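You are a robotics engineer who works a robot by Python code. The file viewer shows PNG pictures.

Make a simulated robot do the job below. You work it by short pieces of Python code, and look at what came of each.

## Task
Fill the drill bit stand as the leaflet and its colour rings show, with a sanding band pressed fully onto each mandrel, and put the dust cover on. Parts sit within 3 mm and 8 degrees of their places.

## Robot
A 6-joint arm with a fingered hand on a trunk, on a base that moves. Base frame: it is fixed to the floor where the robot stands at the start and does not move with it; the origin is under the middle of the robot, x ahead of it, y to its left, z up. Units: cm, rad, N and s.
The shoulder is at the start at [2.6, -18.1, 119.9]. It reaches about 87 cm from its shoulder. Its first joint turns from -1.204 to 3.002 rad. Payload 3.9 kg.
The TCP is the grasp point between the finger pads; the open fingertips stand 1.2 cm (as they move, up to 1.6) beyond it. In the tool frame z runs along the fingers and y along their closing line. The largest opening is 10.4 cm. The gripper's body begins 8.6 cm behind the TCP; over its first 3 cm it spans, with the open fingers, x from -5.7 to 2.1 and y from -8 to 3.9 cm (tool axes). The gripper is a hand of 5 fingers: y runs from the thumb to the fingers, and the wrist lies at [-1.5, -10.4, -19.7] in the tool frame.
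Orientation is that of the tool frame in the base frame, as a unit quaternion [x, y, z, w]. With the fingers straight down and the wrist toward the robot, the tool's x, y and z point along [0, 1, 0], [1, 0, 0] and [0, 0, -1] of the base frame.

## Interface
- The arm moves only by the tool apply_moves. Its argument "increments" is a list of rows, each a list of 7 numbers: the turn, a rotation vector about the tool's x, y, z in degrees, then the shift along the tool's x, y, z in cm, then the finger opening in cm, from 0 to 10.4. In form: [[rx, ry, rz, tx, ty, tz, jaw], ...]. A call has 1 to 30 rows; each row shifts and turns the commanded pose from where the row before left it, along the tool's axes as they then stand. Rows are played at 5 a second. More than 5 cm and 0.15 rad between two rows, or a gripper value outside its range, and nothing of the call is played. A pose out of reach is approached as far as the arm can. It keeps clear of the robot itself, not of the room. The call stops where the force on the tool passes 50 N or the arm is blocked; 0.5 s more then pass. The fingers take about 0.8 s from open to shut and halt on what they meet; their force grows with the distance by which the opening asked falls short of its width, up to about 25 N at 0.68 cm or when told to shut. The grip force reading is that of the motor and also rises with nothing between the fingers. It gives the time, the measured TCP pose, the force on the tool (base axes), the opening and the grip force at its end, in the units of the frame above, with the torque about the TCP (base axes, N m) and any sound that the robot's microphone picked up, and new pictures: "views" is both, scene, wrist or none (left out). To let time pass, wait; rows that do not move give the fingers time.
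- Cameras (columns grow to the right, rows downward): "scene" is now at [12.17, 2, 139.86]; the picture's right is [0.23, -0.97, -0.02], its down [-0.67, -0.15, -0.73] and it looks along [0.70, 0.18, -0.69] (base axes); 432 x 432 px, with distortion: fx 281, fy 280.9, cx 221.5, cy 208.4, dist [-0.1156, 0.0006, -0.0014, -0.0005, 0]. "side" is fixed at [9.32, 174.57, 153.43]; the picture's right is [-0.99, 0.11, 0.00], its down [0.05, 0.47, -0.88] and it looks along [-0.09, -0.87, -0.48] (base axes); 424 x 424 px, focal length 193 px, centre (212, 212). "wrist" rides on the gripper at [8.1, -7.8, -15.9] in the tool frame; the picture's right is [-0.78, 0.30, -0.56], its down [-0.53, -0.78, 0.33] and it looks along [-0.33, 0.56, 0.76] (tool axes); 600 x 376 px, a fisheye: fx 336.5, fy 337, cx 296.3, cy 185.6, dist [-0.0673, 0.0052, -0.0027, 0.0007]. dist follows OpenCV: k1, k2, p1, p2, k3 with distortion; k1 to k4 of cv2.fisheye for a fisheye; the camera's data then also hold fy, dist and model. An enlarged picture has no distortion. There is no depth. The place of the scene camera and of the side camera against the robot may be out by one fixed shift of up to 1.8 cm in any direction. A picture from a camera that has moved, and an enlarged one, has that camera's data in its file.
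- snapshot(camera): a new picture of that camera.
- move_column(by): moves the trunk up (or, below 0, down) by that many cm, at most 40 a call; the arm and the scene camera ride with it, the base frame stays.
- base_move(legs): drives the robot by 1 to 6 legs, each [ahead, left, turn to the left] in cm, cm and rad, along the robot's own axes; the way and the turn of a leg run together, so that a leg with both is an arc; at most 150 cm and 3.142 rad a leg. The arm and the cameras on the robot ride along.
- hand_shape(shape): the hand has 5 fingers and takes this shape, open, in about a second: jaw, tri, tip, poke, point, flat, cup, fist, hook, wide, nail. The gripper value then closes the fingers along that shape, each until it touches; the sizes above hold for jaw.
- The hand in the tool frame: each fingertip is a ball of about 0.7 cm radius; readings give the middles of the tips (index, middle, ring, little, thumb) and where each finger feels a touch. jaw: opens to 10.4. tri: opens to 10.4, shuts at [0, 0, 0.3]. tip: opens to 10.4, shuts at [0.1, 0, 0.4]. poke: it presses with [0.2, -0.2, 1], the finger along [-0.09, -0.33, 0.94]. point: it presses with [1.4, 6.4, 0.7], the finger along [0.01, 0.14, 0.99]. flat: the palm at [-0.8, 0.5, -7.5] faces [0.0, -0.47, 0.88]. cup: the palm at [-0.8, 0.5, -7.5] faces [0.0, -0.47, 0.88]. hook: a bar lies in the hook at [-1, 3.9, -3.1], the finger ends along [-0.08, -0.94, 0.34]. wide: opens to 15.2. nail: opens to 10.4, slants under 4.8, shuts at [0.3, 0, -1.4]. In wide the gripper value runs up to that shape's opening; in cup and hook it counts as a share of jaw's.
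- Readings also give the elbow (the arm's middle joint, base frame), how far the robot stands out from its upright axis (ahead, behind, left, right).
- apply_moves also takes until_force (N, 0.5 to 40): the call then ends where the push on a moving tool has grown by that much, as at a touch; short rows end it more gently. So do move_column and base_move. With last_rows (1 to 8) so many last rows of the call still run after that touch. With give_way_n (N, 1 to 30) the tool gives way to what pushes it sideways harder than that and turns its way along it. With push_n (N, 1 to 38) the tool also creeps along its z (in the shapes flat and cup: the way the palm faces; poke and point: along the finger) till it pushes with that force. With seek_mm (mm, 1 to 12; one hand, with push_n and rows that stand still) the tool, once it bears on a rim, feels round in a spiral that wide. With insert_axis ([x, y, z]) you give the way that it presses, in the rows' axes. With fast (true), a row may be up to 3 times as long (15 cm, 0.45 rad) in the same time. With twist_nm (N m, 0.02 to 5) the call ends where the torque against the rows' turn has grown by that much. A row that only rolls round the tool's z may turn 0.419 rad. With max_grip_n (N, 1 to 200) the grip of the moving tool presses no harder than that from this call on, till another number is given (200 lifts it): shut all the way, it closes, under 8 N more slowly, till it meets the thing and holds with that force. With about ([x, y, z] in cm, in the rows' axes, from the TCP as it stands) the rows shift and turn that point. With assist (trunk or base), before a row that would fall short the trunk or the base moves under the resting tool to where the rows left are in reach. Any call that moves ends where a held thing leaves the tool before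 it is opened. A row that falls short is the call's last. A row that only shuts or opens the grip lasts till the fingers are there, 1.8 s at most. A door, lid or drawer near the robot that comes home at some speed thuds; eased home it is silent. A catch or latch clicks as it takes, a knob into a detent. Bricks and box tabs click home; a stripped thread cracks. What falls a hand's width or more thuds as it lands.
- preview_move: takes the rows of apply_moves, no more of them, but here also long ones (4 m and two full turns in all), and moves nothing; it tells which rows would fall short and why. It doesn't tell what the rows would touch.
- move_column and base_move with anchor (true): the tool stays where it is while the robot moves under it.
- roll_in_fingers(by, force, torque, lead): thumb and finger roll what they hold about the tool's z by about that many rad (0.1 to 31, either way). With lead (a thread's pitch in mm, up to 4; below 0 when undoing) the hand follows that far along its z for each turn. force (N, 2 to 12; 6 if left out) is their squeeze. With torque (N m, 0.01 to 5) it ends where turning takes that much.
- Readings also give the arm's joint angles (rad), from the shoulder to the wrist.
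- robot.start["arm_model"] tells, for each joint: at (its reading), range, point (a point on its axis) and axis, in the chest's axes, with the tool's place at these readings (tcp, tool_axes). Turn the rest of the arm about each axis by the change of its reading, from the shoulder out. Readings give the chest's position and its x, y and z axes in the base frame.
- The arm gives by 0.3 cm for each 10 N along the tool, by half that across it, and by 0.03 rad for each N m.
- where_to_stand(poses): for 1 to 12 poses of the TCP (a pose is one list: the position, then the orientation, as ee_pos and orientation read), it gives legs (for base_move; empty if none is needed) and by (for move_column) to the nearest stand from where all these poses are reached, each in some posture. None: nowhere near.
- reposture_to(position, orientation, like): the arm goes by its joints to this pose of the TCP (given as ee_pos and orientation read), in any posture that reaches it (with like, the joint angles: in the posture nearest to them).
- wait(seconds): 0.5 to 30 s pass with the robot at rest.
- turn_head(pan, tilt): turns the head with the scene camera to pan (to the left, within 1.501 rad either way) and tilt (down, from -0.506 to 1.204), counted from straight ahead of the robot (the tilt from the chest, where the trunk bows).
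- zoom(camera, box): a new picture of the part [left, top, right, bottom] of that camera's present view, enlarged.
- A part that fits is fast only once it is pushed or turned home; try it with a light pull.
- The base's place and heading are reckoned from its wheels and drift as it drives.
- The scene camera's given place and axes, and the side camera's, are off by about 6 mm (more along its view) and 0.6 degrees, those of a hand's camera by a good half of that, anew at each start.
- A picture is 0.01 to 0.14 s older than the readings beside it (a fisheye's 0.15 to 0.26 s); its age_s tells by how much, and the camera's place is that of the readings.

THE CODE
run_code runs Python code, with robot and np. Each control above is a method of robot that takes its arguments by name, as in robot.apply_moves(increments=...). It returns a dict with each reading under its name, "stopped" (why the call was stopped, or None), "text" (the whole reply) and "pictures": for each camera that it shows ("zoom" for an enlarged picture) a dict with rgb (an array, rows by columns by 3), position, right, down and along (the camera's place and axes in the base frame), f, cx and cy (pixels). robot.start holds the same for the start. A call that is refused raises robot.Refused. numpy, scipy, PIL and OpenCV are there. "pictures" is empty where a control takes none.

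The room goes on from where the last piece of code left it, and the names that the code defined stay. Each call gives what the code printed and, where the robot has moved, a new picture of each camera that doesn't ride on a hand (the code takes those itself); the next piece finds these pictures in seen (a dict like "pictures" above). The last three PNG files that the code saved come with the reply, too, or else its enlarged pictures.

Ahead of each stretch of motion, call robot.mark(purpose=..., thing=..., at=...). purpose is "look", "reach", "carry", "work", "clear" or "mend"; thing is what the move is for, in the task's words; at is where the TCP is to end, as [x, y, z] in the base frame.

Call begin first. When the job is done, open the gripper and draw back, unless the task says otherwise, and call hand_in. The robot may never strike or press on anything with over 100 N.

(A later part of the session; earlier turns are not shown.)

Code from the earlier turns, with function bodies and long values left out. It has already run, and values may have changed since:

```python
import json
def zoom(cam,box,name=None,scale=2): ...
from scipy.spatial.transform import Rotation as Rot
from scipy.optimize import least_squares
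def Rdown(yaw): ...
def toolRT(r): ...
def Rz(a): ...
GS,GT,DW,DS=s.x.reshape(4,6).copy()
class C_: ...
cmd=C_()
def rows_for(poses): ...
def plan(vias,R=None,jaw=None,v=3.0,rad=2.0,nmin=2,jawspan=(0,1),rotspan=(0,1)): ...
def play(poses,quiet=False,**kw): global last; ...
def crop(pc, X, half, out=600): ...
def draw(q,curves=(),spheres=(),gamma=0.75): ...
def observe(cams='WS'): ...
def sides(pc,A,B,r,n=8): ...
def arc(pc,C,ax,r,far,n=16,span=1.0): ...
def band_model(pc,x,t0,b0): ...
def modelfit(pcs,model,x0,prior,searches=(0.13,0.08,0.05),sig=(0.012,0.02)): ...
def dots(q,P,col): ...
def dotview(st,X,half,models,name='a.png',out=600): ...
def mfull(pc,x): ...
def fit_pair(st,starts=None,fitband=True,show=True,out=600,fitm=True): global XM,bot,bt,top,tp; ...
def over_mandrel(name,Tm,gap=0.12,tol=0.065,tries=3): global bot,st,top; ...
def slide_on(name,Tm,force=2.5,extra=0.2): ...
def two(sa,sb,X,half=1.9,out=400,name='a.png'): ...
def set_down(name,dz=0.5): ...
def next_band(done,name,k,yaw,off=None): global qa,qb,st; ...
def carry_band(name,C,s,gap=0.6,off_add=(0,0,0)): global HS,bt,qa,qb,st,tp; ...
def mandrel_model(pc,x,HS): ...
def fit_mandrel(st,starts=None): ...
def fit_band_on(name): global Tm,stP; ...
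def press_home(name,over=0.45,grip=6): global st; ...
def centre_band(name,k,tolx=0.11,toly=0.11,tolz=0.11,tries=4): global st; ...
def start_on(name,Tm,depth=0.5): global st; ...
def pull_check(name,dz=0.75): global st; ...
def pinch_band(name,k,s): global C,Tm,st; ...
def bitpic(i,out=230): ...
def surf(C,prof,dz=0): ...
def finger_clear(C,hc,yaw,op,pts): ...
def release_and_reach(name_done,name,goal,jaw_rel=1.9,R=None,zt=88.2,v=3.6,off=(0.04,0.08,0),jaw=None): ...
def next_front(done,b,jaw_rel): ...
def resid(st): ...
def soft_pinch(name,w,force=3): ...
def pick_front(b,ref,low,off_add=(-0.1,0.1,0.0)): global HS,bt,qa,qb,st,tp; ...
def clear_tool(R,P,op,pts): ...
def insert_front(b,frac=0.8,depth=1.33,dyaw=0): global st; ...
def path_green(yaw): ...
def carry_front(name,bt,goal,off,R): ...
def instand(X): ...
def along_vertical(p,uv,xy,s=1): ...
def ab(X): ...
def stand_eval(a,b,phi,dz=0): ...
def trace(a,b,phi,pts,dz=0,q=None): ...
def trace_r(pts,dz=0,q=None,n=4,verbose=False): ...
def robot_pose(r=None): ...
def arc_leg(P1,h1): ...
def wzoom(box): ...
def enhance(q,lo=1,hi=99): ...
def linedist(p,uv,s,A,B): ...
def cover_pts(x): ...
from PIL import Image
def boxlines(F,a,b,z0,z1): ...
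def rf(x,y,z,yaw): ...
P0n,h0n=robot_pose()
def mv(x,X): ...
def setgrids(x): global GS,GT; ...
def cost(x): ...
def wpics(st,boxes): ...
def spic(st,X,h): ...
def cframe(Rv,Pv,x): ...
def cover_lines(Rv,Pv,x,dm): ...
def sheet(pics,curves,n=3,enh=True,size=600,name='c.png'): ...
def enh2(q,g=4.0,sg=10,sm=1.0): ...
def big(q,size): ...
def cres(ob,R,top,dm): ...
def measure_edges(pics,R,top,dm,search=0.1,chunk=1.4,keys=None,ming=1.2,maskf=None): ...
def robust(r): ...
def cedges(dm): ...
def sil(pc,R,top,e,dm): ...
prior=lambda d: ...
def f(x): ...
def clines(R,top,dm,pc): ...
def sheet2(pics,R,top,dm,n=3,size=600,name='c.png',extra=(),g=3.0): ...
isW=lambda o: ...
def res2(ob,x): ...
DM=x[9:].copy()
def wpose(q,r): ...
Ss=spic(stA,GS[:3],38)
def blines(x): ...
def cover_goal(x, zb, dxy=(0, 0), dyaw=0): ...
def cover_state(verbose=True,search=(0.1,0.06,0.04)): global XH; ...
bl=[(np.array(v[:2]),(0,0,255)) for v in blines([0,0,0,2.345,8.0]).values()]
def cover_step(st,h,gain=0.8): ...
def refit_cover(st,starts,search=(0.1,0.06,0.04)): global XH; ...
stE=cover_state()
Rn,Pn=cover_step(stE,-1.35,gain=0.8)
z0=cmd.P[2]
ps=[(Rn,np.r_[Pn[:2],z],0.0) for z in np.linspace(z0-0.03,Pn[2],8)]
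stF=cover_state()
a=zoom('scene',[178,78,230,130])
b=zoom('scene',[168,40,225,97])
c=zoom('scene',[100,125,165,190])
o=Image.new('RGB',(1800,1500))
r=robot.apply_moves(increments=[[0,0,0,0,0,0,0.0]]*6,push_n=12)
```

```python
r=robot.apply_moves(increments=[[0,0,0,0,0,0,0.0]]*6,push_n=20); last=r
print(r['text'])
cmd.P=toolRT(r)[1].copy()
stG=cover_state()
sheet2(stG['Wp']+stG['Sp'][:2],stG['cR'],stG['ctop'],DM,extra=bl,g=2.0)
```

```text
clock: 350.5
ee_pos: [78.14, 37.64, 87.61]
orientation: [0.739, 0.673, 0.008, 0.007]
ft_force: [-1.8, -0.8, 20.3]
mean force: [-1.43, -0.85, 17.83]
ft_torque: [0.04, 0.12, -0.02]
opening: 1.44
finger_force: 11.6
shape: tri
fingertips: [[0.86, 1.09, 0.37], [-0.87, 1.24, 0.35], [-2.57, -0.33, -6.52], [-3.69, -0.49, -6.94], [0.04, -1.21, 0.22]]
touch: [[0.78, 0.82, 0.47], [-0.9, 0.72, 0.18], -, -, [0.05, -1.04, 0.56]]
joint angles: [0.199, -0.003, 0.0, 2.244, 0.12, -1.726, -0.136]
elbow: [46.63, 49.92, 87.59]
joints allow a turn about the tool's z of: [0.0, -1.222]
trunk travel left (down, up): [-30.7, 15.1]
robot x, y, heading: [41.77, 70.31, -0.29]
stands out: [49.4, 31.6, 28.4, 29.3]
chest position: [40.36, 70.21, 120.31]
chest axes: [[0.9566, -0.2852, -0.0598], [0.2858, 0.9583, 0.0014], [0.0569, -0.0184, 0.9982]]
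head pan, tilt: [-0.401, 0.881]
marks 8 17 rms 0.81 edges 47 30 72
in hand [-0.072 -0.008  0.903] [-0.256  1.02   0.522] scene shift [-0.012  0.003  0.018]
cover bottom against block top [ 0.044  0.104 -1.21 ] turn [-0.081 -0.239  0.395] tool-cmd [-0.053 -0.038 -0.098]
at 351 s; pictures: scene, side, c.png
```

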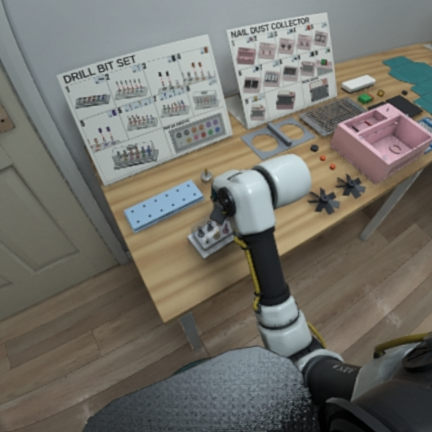

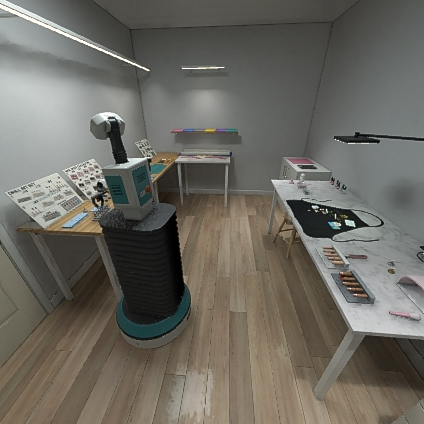

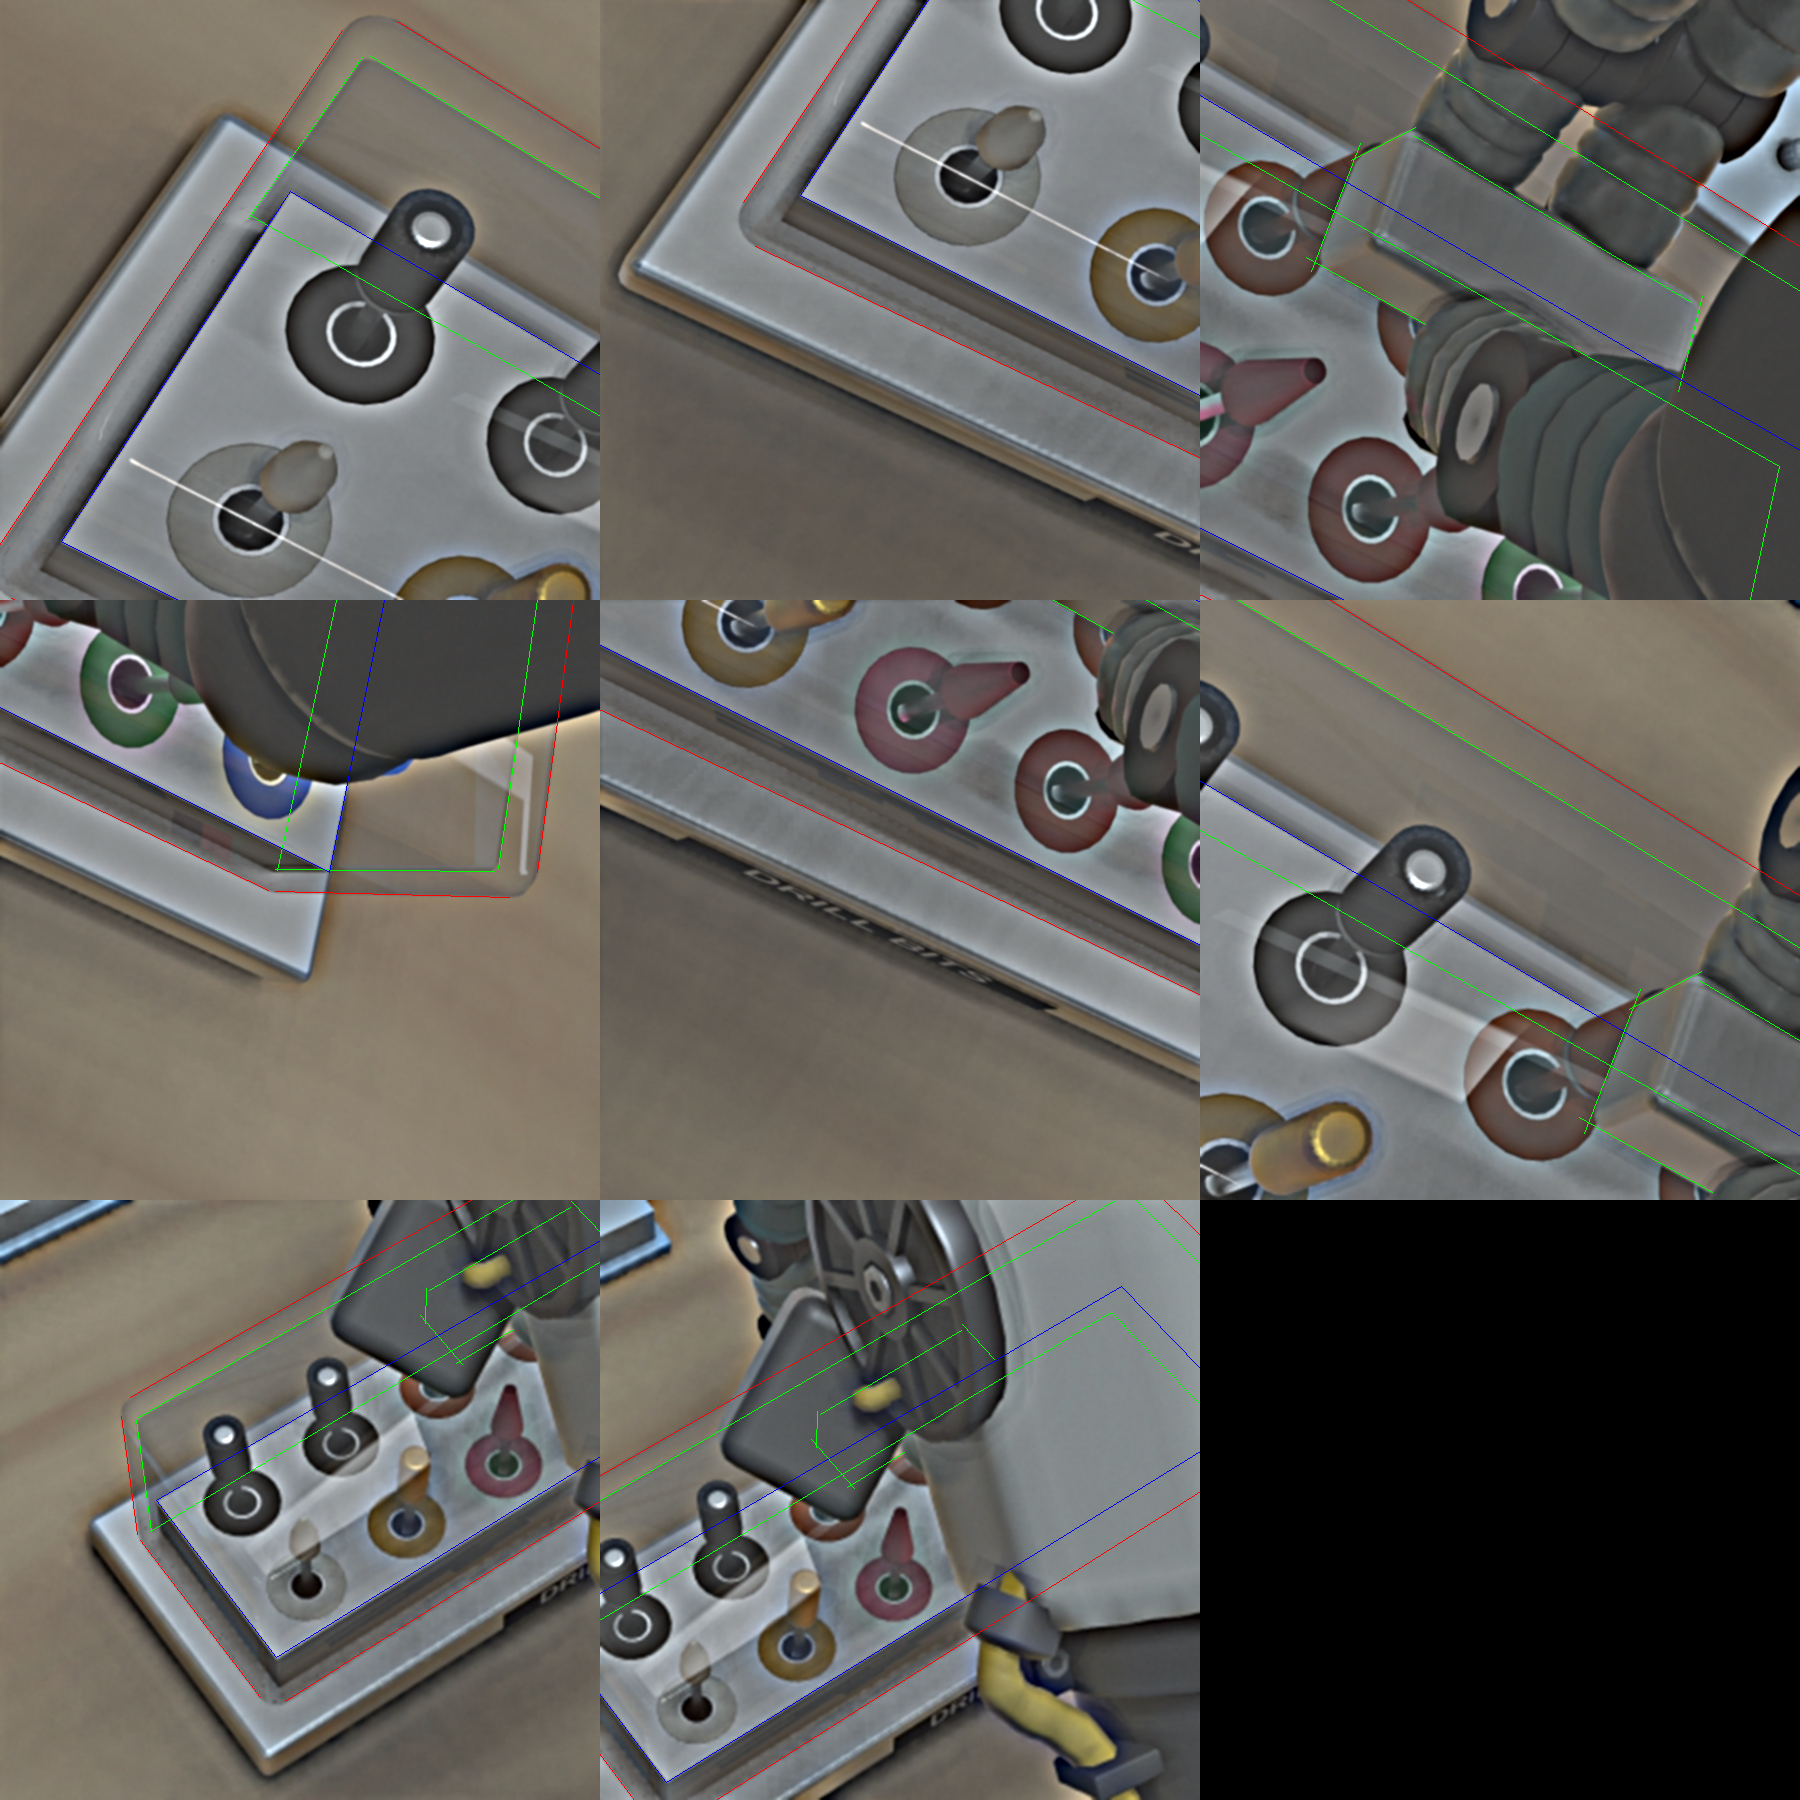

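```python
pv=robot.preview_move(increments=[[0,0,0,0,0,0,0]])
tipsW=np.array(json.loads(pv['text'].split('(base frame): ')[1].split('\n')[0])); tl=np.array(last['fingertips'])
est=(tipsW-tl@cmd.R.T).mean(0); print('commanded about',est,'measured',cmd.P)
zfree=87.70
cmd.P=est.copy()
p=cmd.P.copy(); zs=max(zfree,p[2])
pre=[(cmd.R,np.r_[p[:2],(p[2]+zs)/2],0.0),(cmd.R,np.r_[p[:2],zs],0.0),(cmd.R,np.r_[p[:2],zs],0.0),(cmd.R,np.r_[p[:2],zs+0.02],2.0),(cmd.R,np.r_[p[:2],zs+0.15],2.8)]
endP=P0n+Rz(h0n)@np.array([48,-37,99.]); endR=Rdown(np.degrees(h0n)+6)
sv=(cmd.R,cmd.P,cmd.jaw); cmd.R,cmd.P,cmd.jaw=pre[-1]
ps=plan([np.r_[p[:2],zs+5.0],endP],R=endR,jaw=5.0,v=3.0,rad=3.0,jawspan=(0,0.4),rotspan=(0.2,1))
cmd.R,cmd.P,cmd.jaw=sv
pv=robot.preview_move(increments=rows_for(pre+ps)); print(pv['text'].split('\n')[0],len(pre+ps))
if 'every row' in pv['text']:
    robot.mark(purpose="clear",thing="dust cover",at=[float(v) for v in endP])
    r=play(pre+ps+[ps[-1]]*2)
    stZ=observe(); print(len(stZ['oW']),len(stZ['oS']),stZ['rms'],stZ['e'].round(3))
    Sz=spic(stZ,GS[:3]+[0,0,1.5],44)
    Image.fromarray(Sz['rgb']).resize((1296,1296),Image.LANCZOS).save('f.png')
    w=robot.snapshot(camera='wrist')['pictures']['wrist']; Image.fromarray(w['rgb']).resize((1200,752),Image.LANCZOS).save('w.png')
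```

```text
commanded about [78.061 37.748 86.457] measured [78.14 37.64 87.61]
every row is in reach 17
t 354.8 P [77.06 20.99 98.97] d [-0.13 -0.15 -0.03] F [0.0, 0.1, -0.5] open 4.87 grip 0.0 ['mean force: [0.16, -0.09, -0.07]'] [] 
9 23 0.7024704078848103 [-0.002  0.002  0.     0.019  0.171 -0.07   0.     0.001 -0.001  0.03  -0.09   0.137]
at 355 s; pictures: scene, side, f.png, w.png
```

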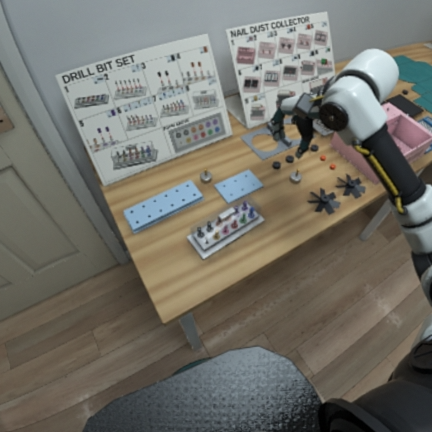

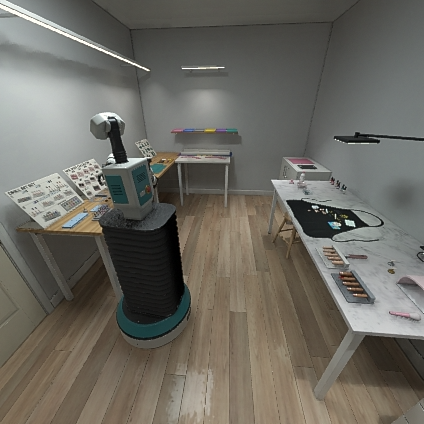

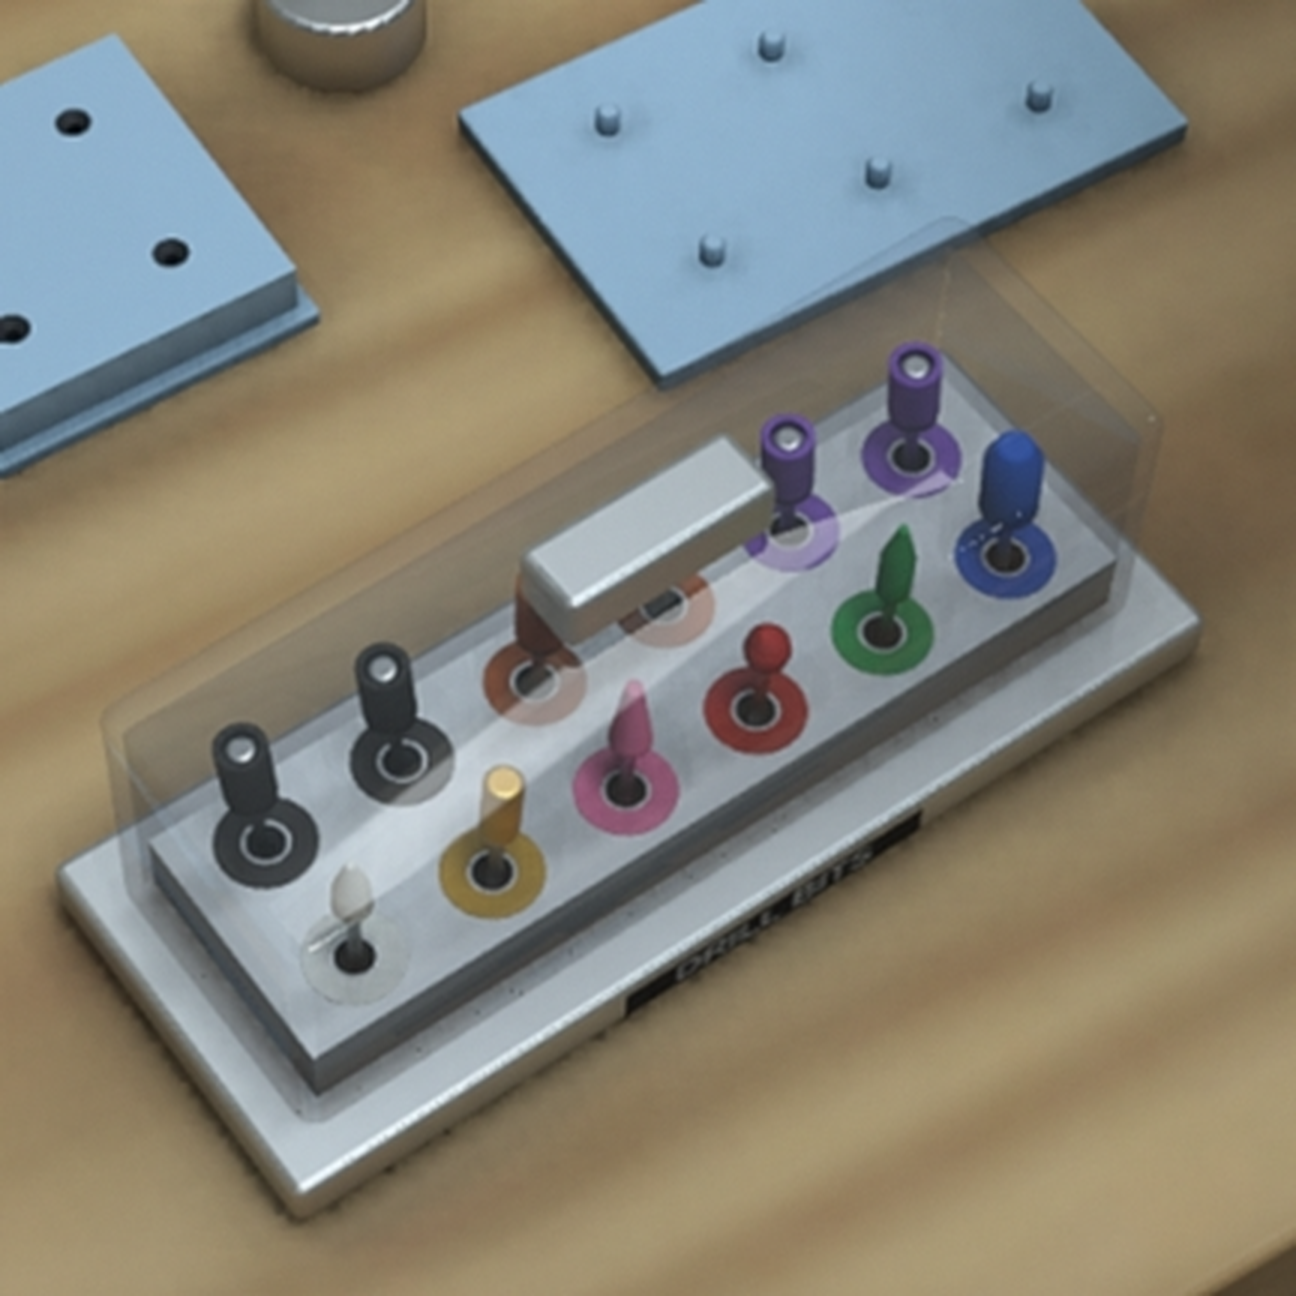

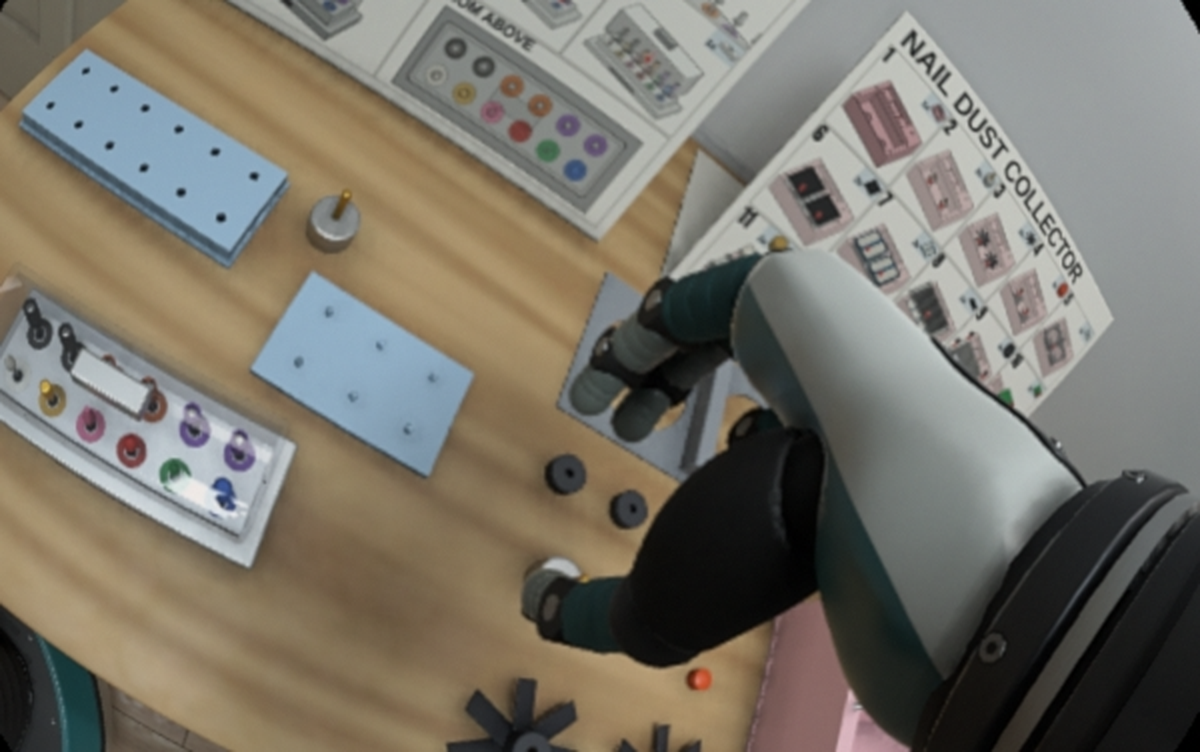

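```python
S2=[spic(stZ,GS[:3]+Rz(GS[3])@np.array([0,v,1.5]),26) for v in (5,0,-5)]
W2=wpics(stZ,[[0,120,110,230],[60,180,170,290]])
def pose(y): return Rz(GS[3])@Rot.from_rotvec(y[3:]).as_matrix(), GS[:3]+Rz(GS[3])@y[:3]+(Rz(GS[3])@Rot.from_rotvec(y[3:]).as_matrix())[:,2]*DM[2]
y=np.array([0.04,0.1,-1.2,0,0,0.007])
for se in (0.1,0.06,0.04):
    o2=measure_edges([(q,0.02) for q in S2],*pose(y),DM,se)+measure_edges([(q,0.02) for q in W2],*pose(y),DM,se,keys=['topB','itopB','botF'])
    y=least_squares(lambda y:robust(cres(o2,*pose(y),DM)),y).x
print(len(o2),(abs(cres(o2,*pose(y),DM))<1.5).sum(),'cover bottom against block top',y[:3],np.degrees(y[3:]))
a=crop(Ss,GS[:3]+[0,0,1.2],9.5,out=900); b=crop(Sz,GS[:3]+[0,0,1.2],9.5,out=900)
o=Image.new('RGB',(1800,1800)); o.paste(draw(a),(0,0)); o.paste(draw(b),(900,0))
o.paste(Image.blend(draw(a),draw(b),0.5),(0,900)); o.paste(draw(b,clines(*pose(y),DM,b)),(900,900)); o.save('f.png')
```

```text
116 114 cover bottom against block top [ 0.007  0.093 -1.184] [-0.1    0.064  0.479]
at 355 s; pictures: f.png
```

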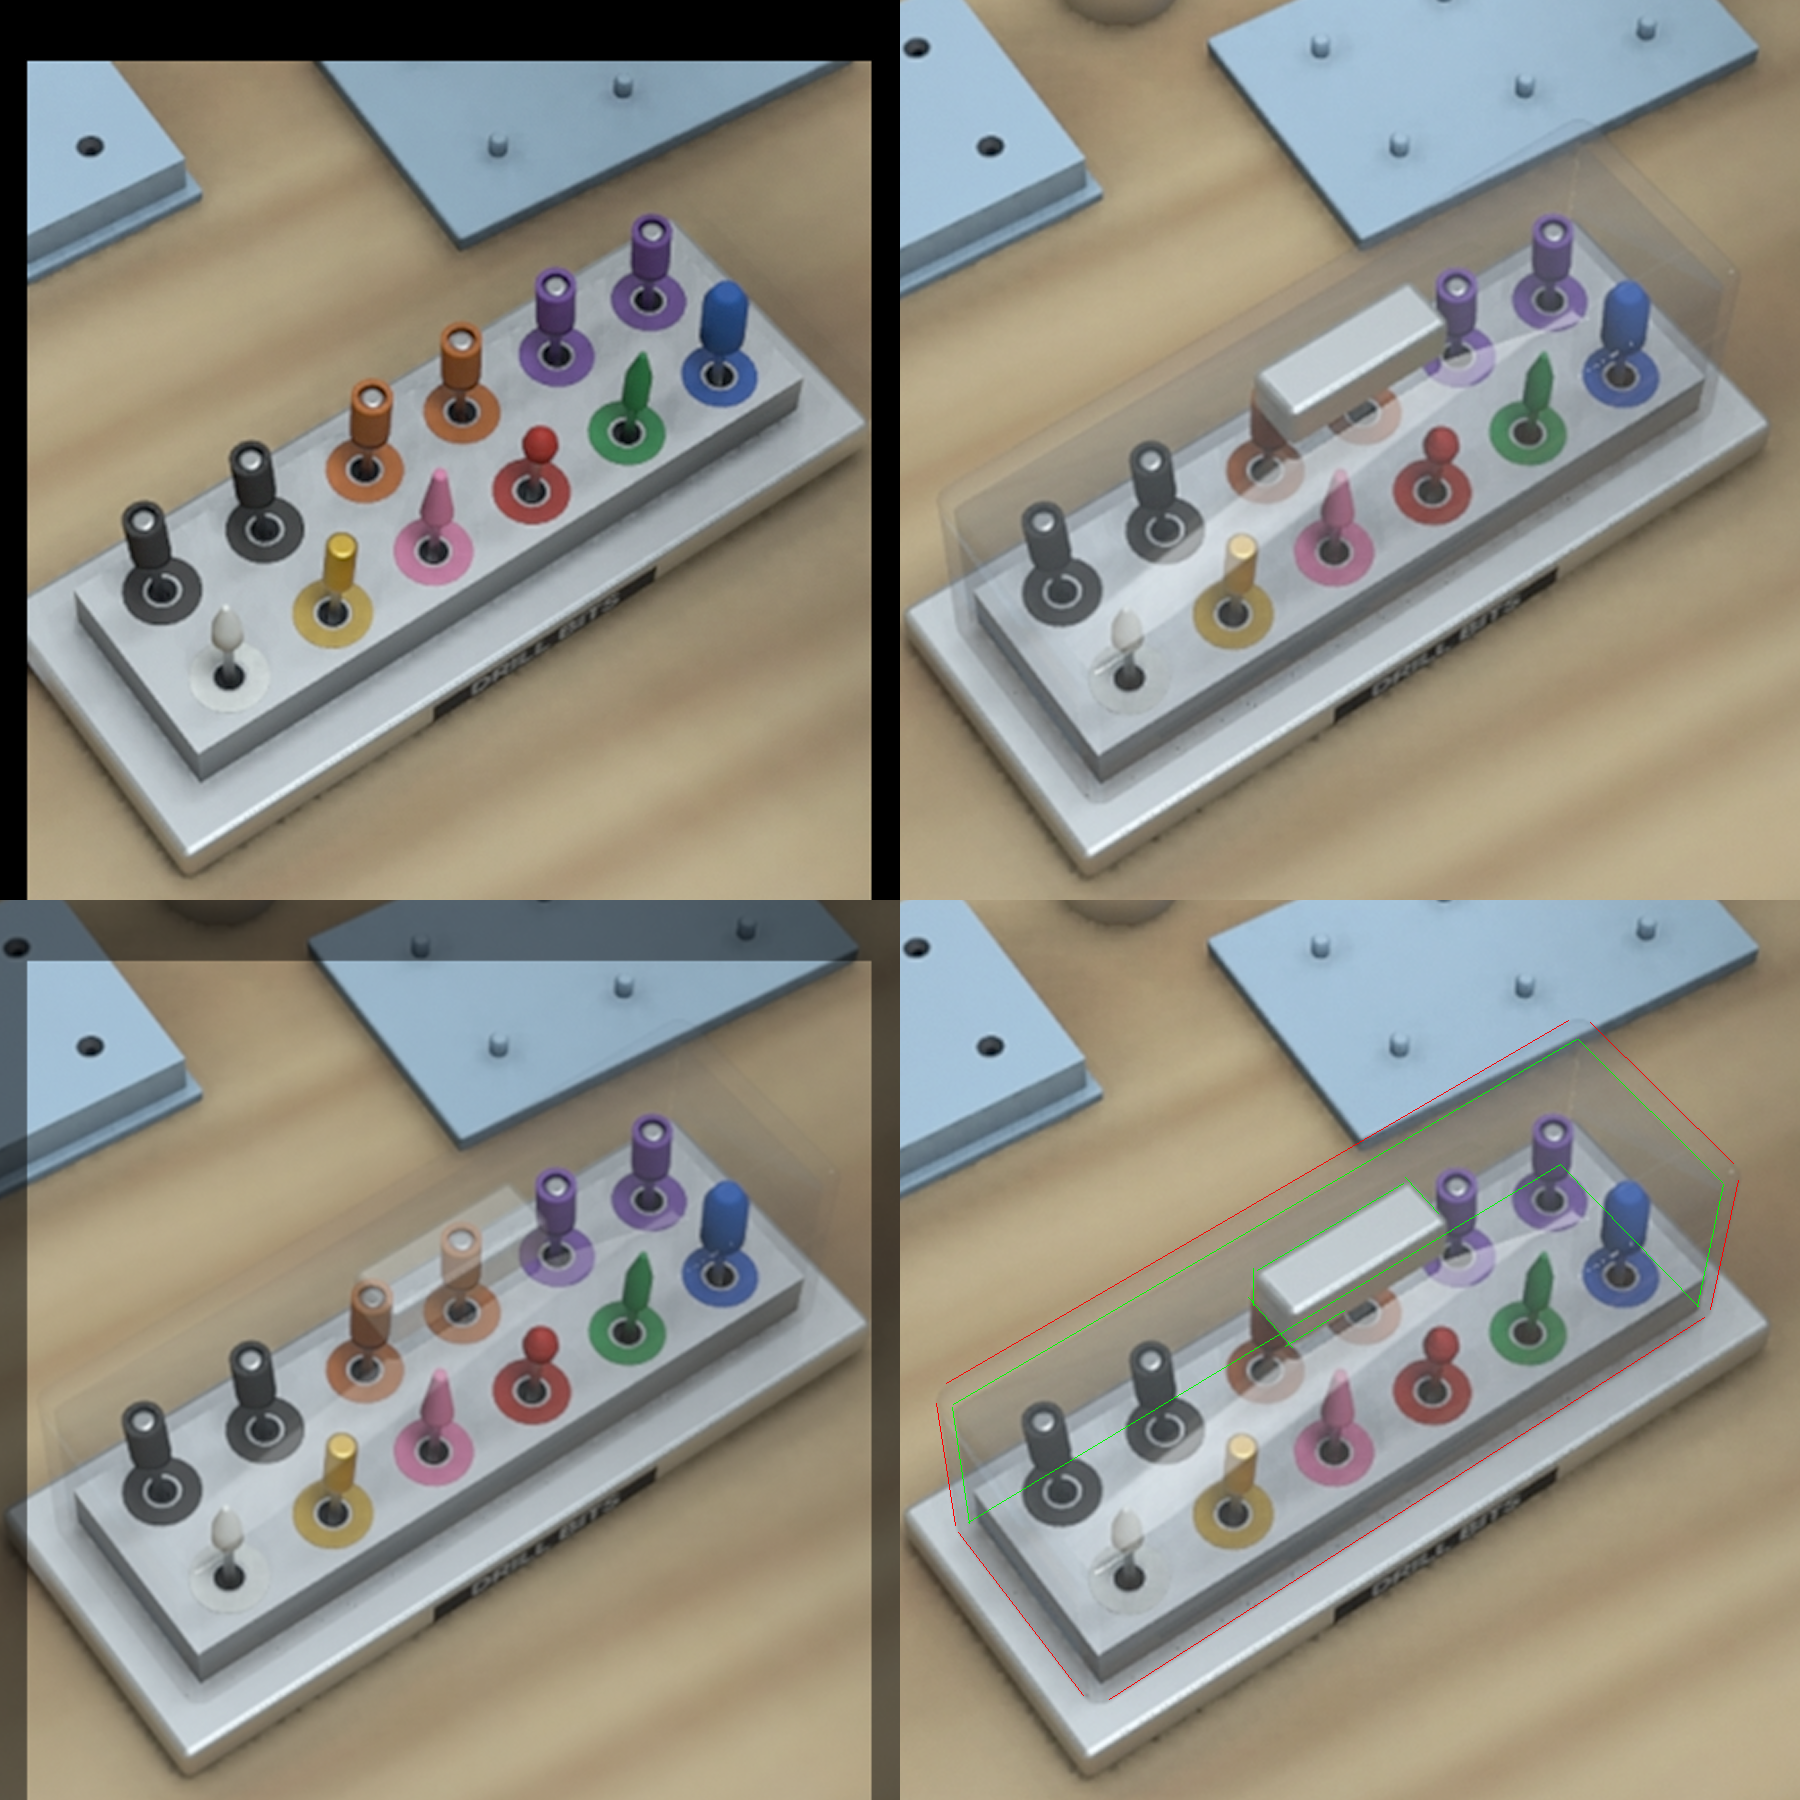

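Request:
hand_in()

```text
Handed in.
```

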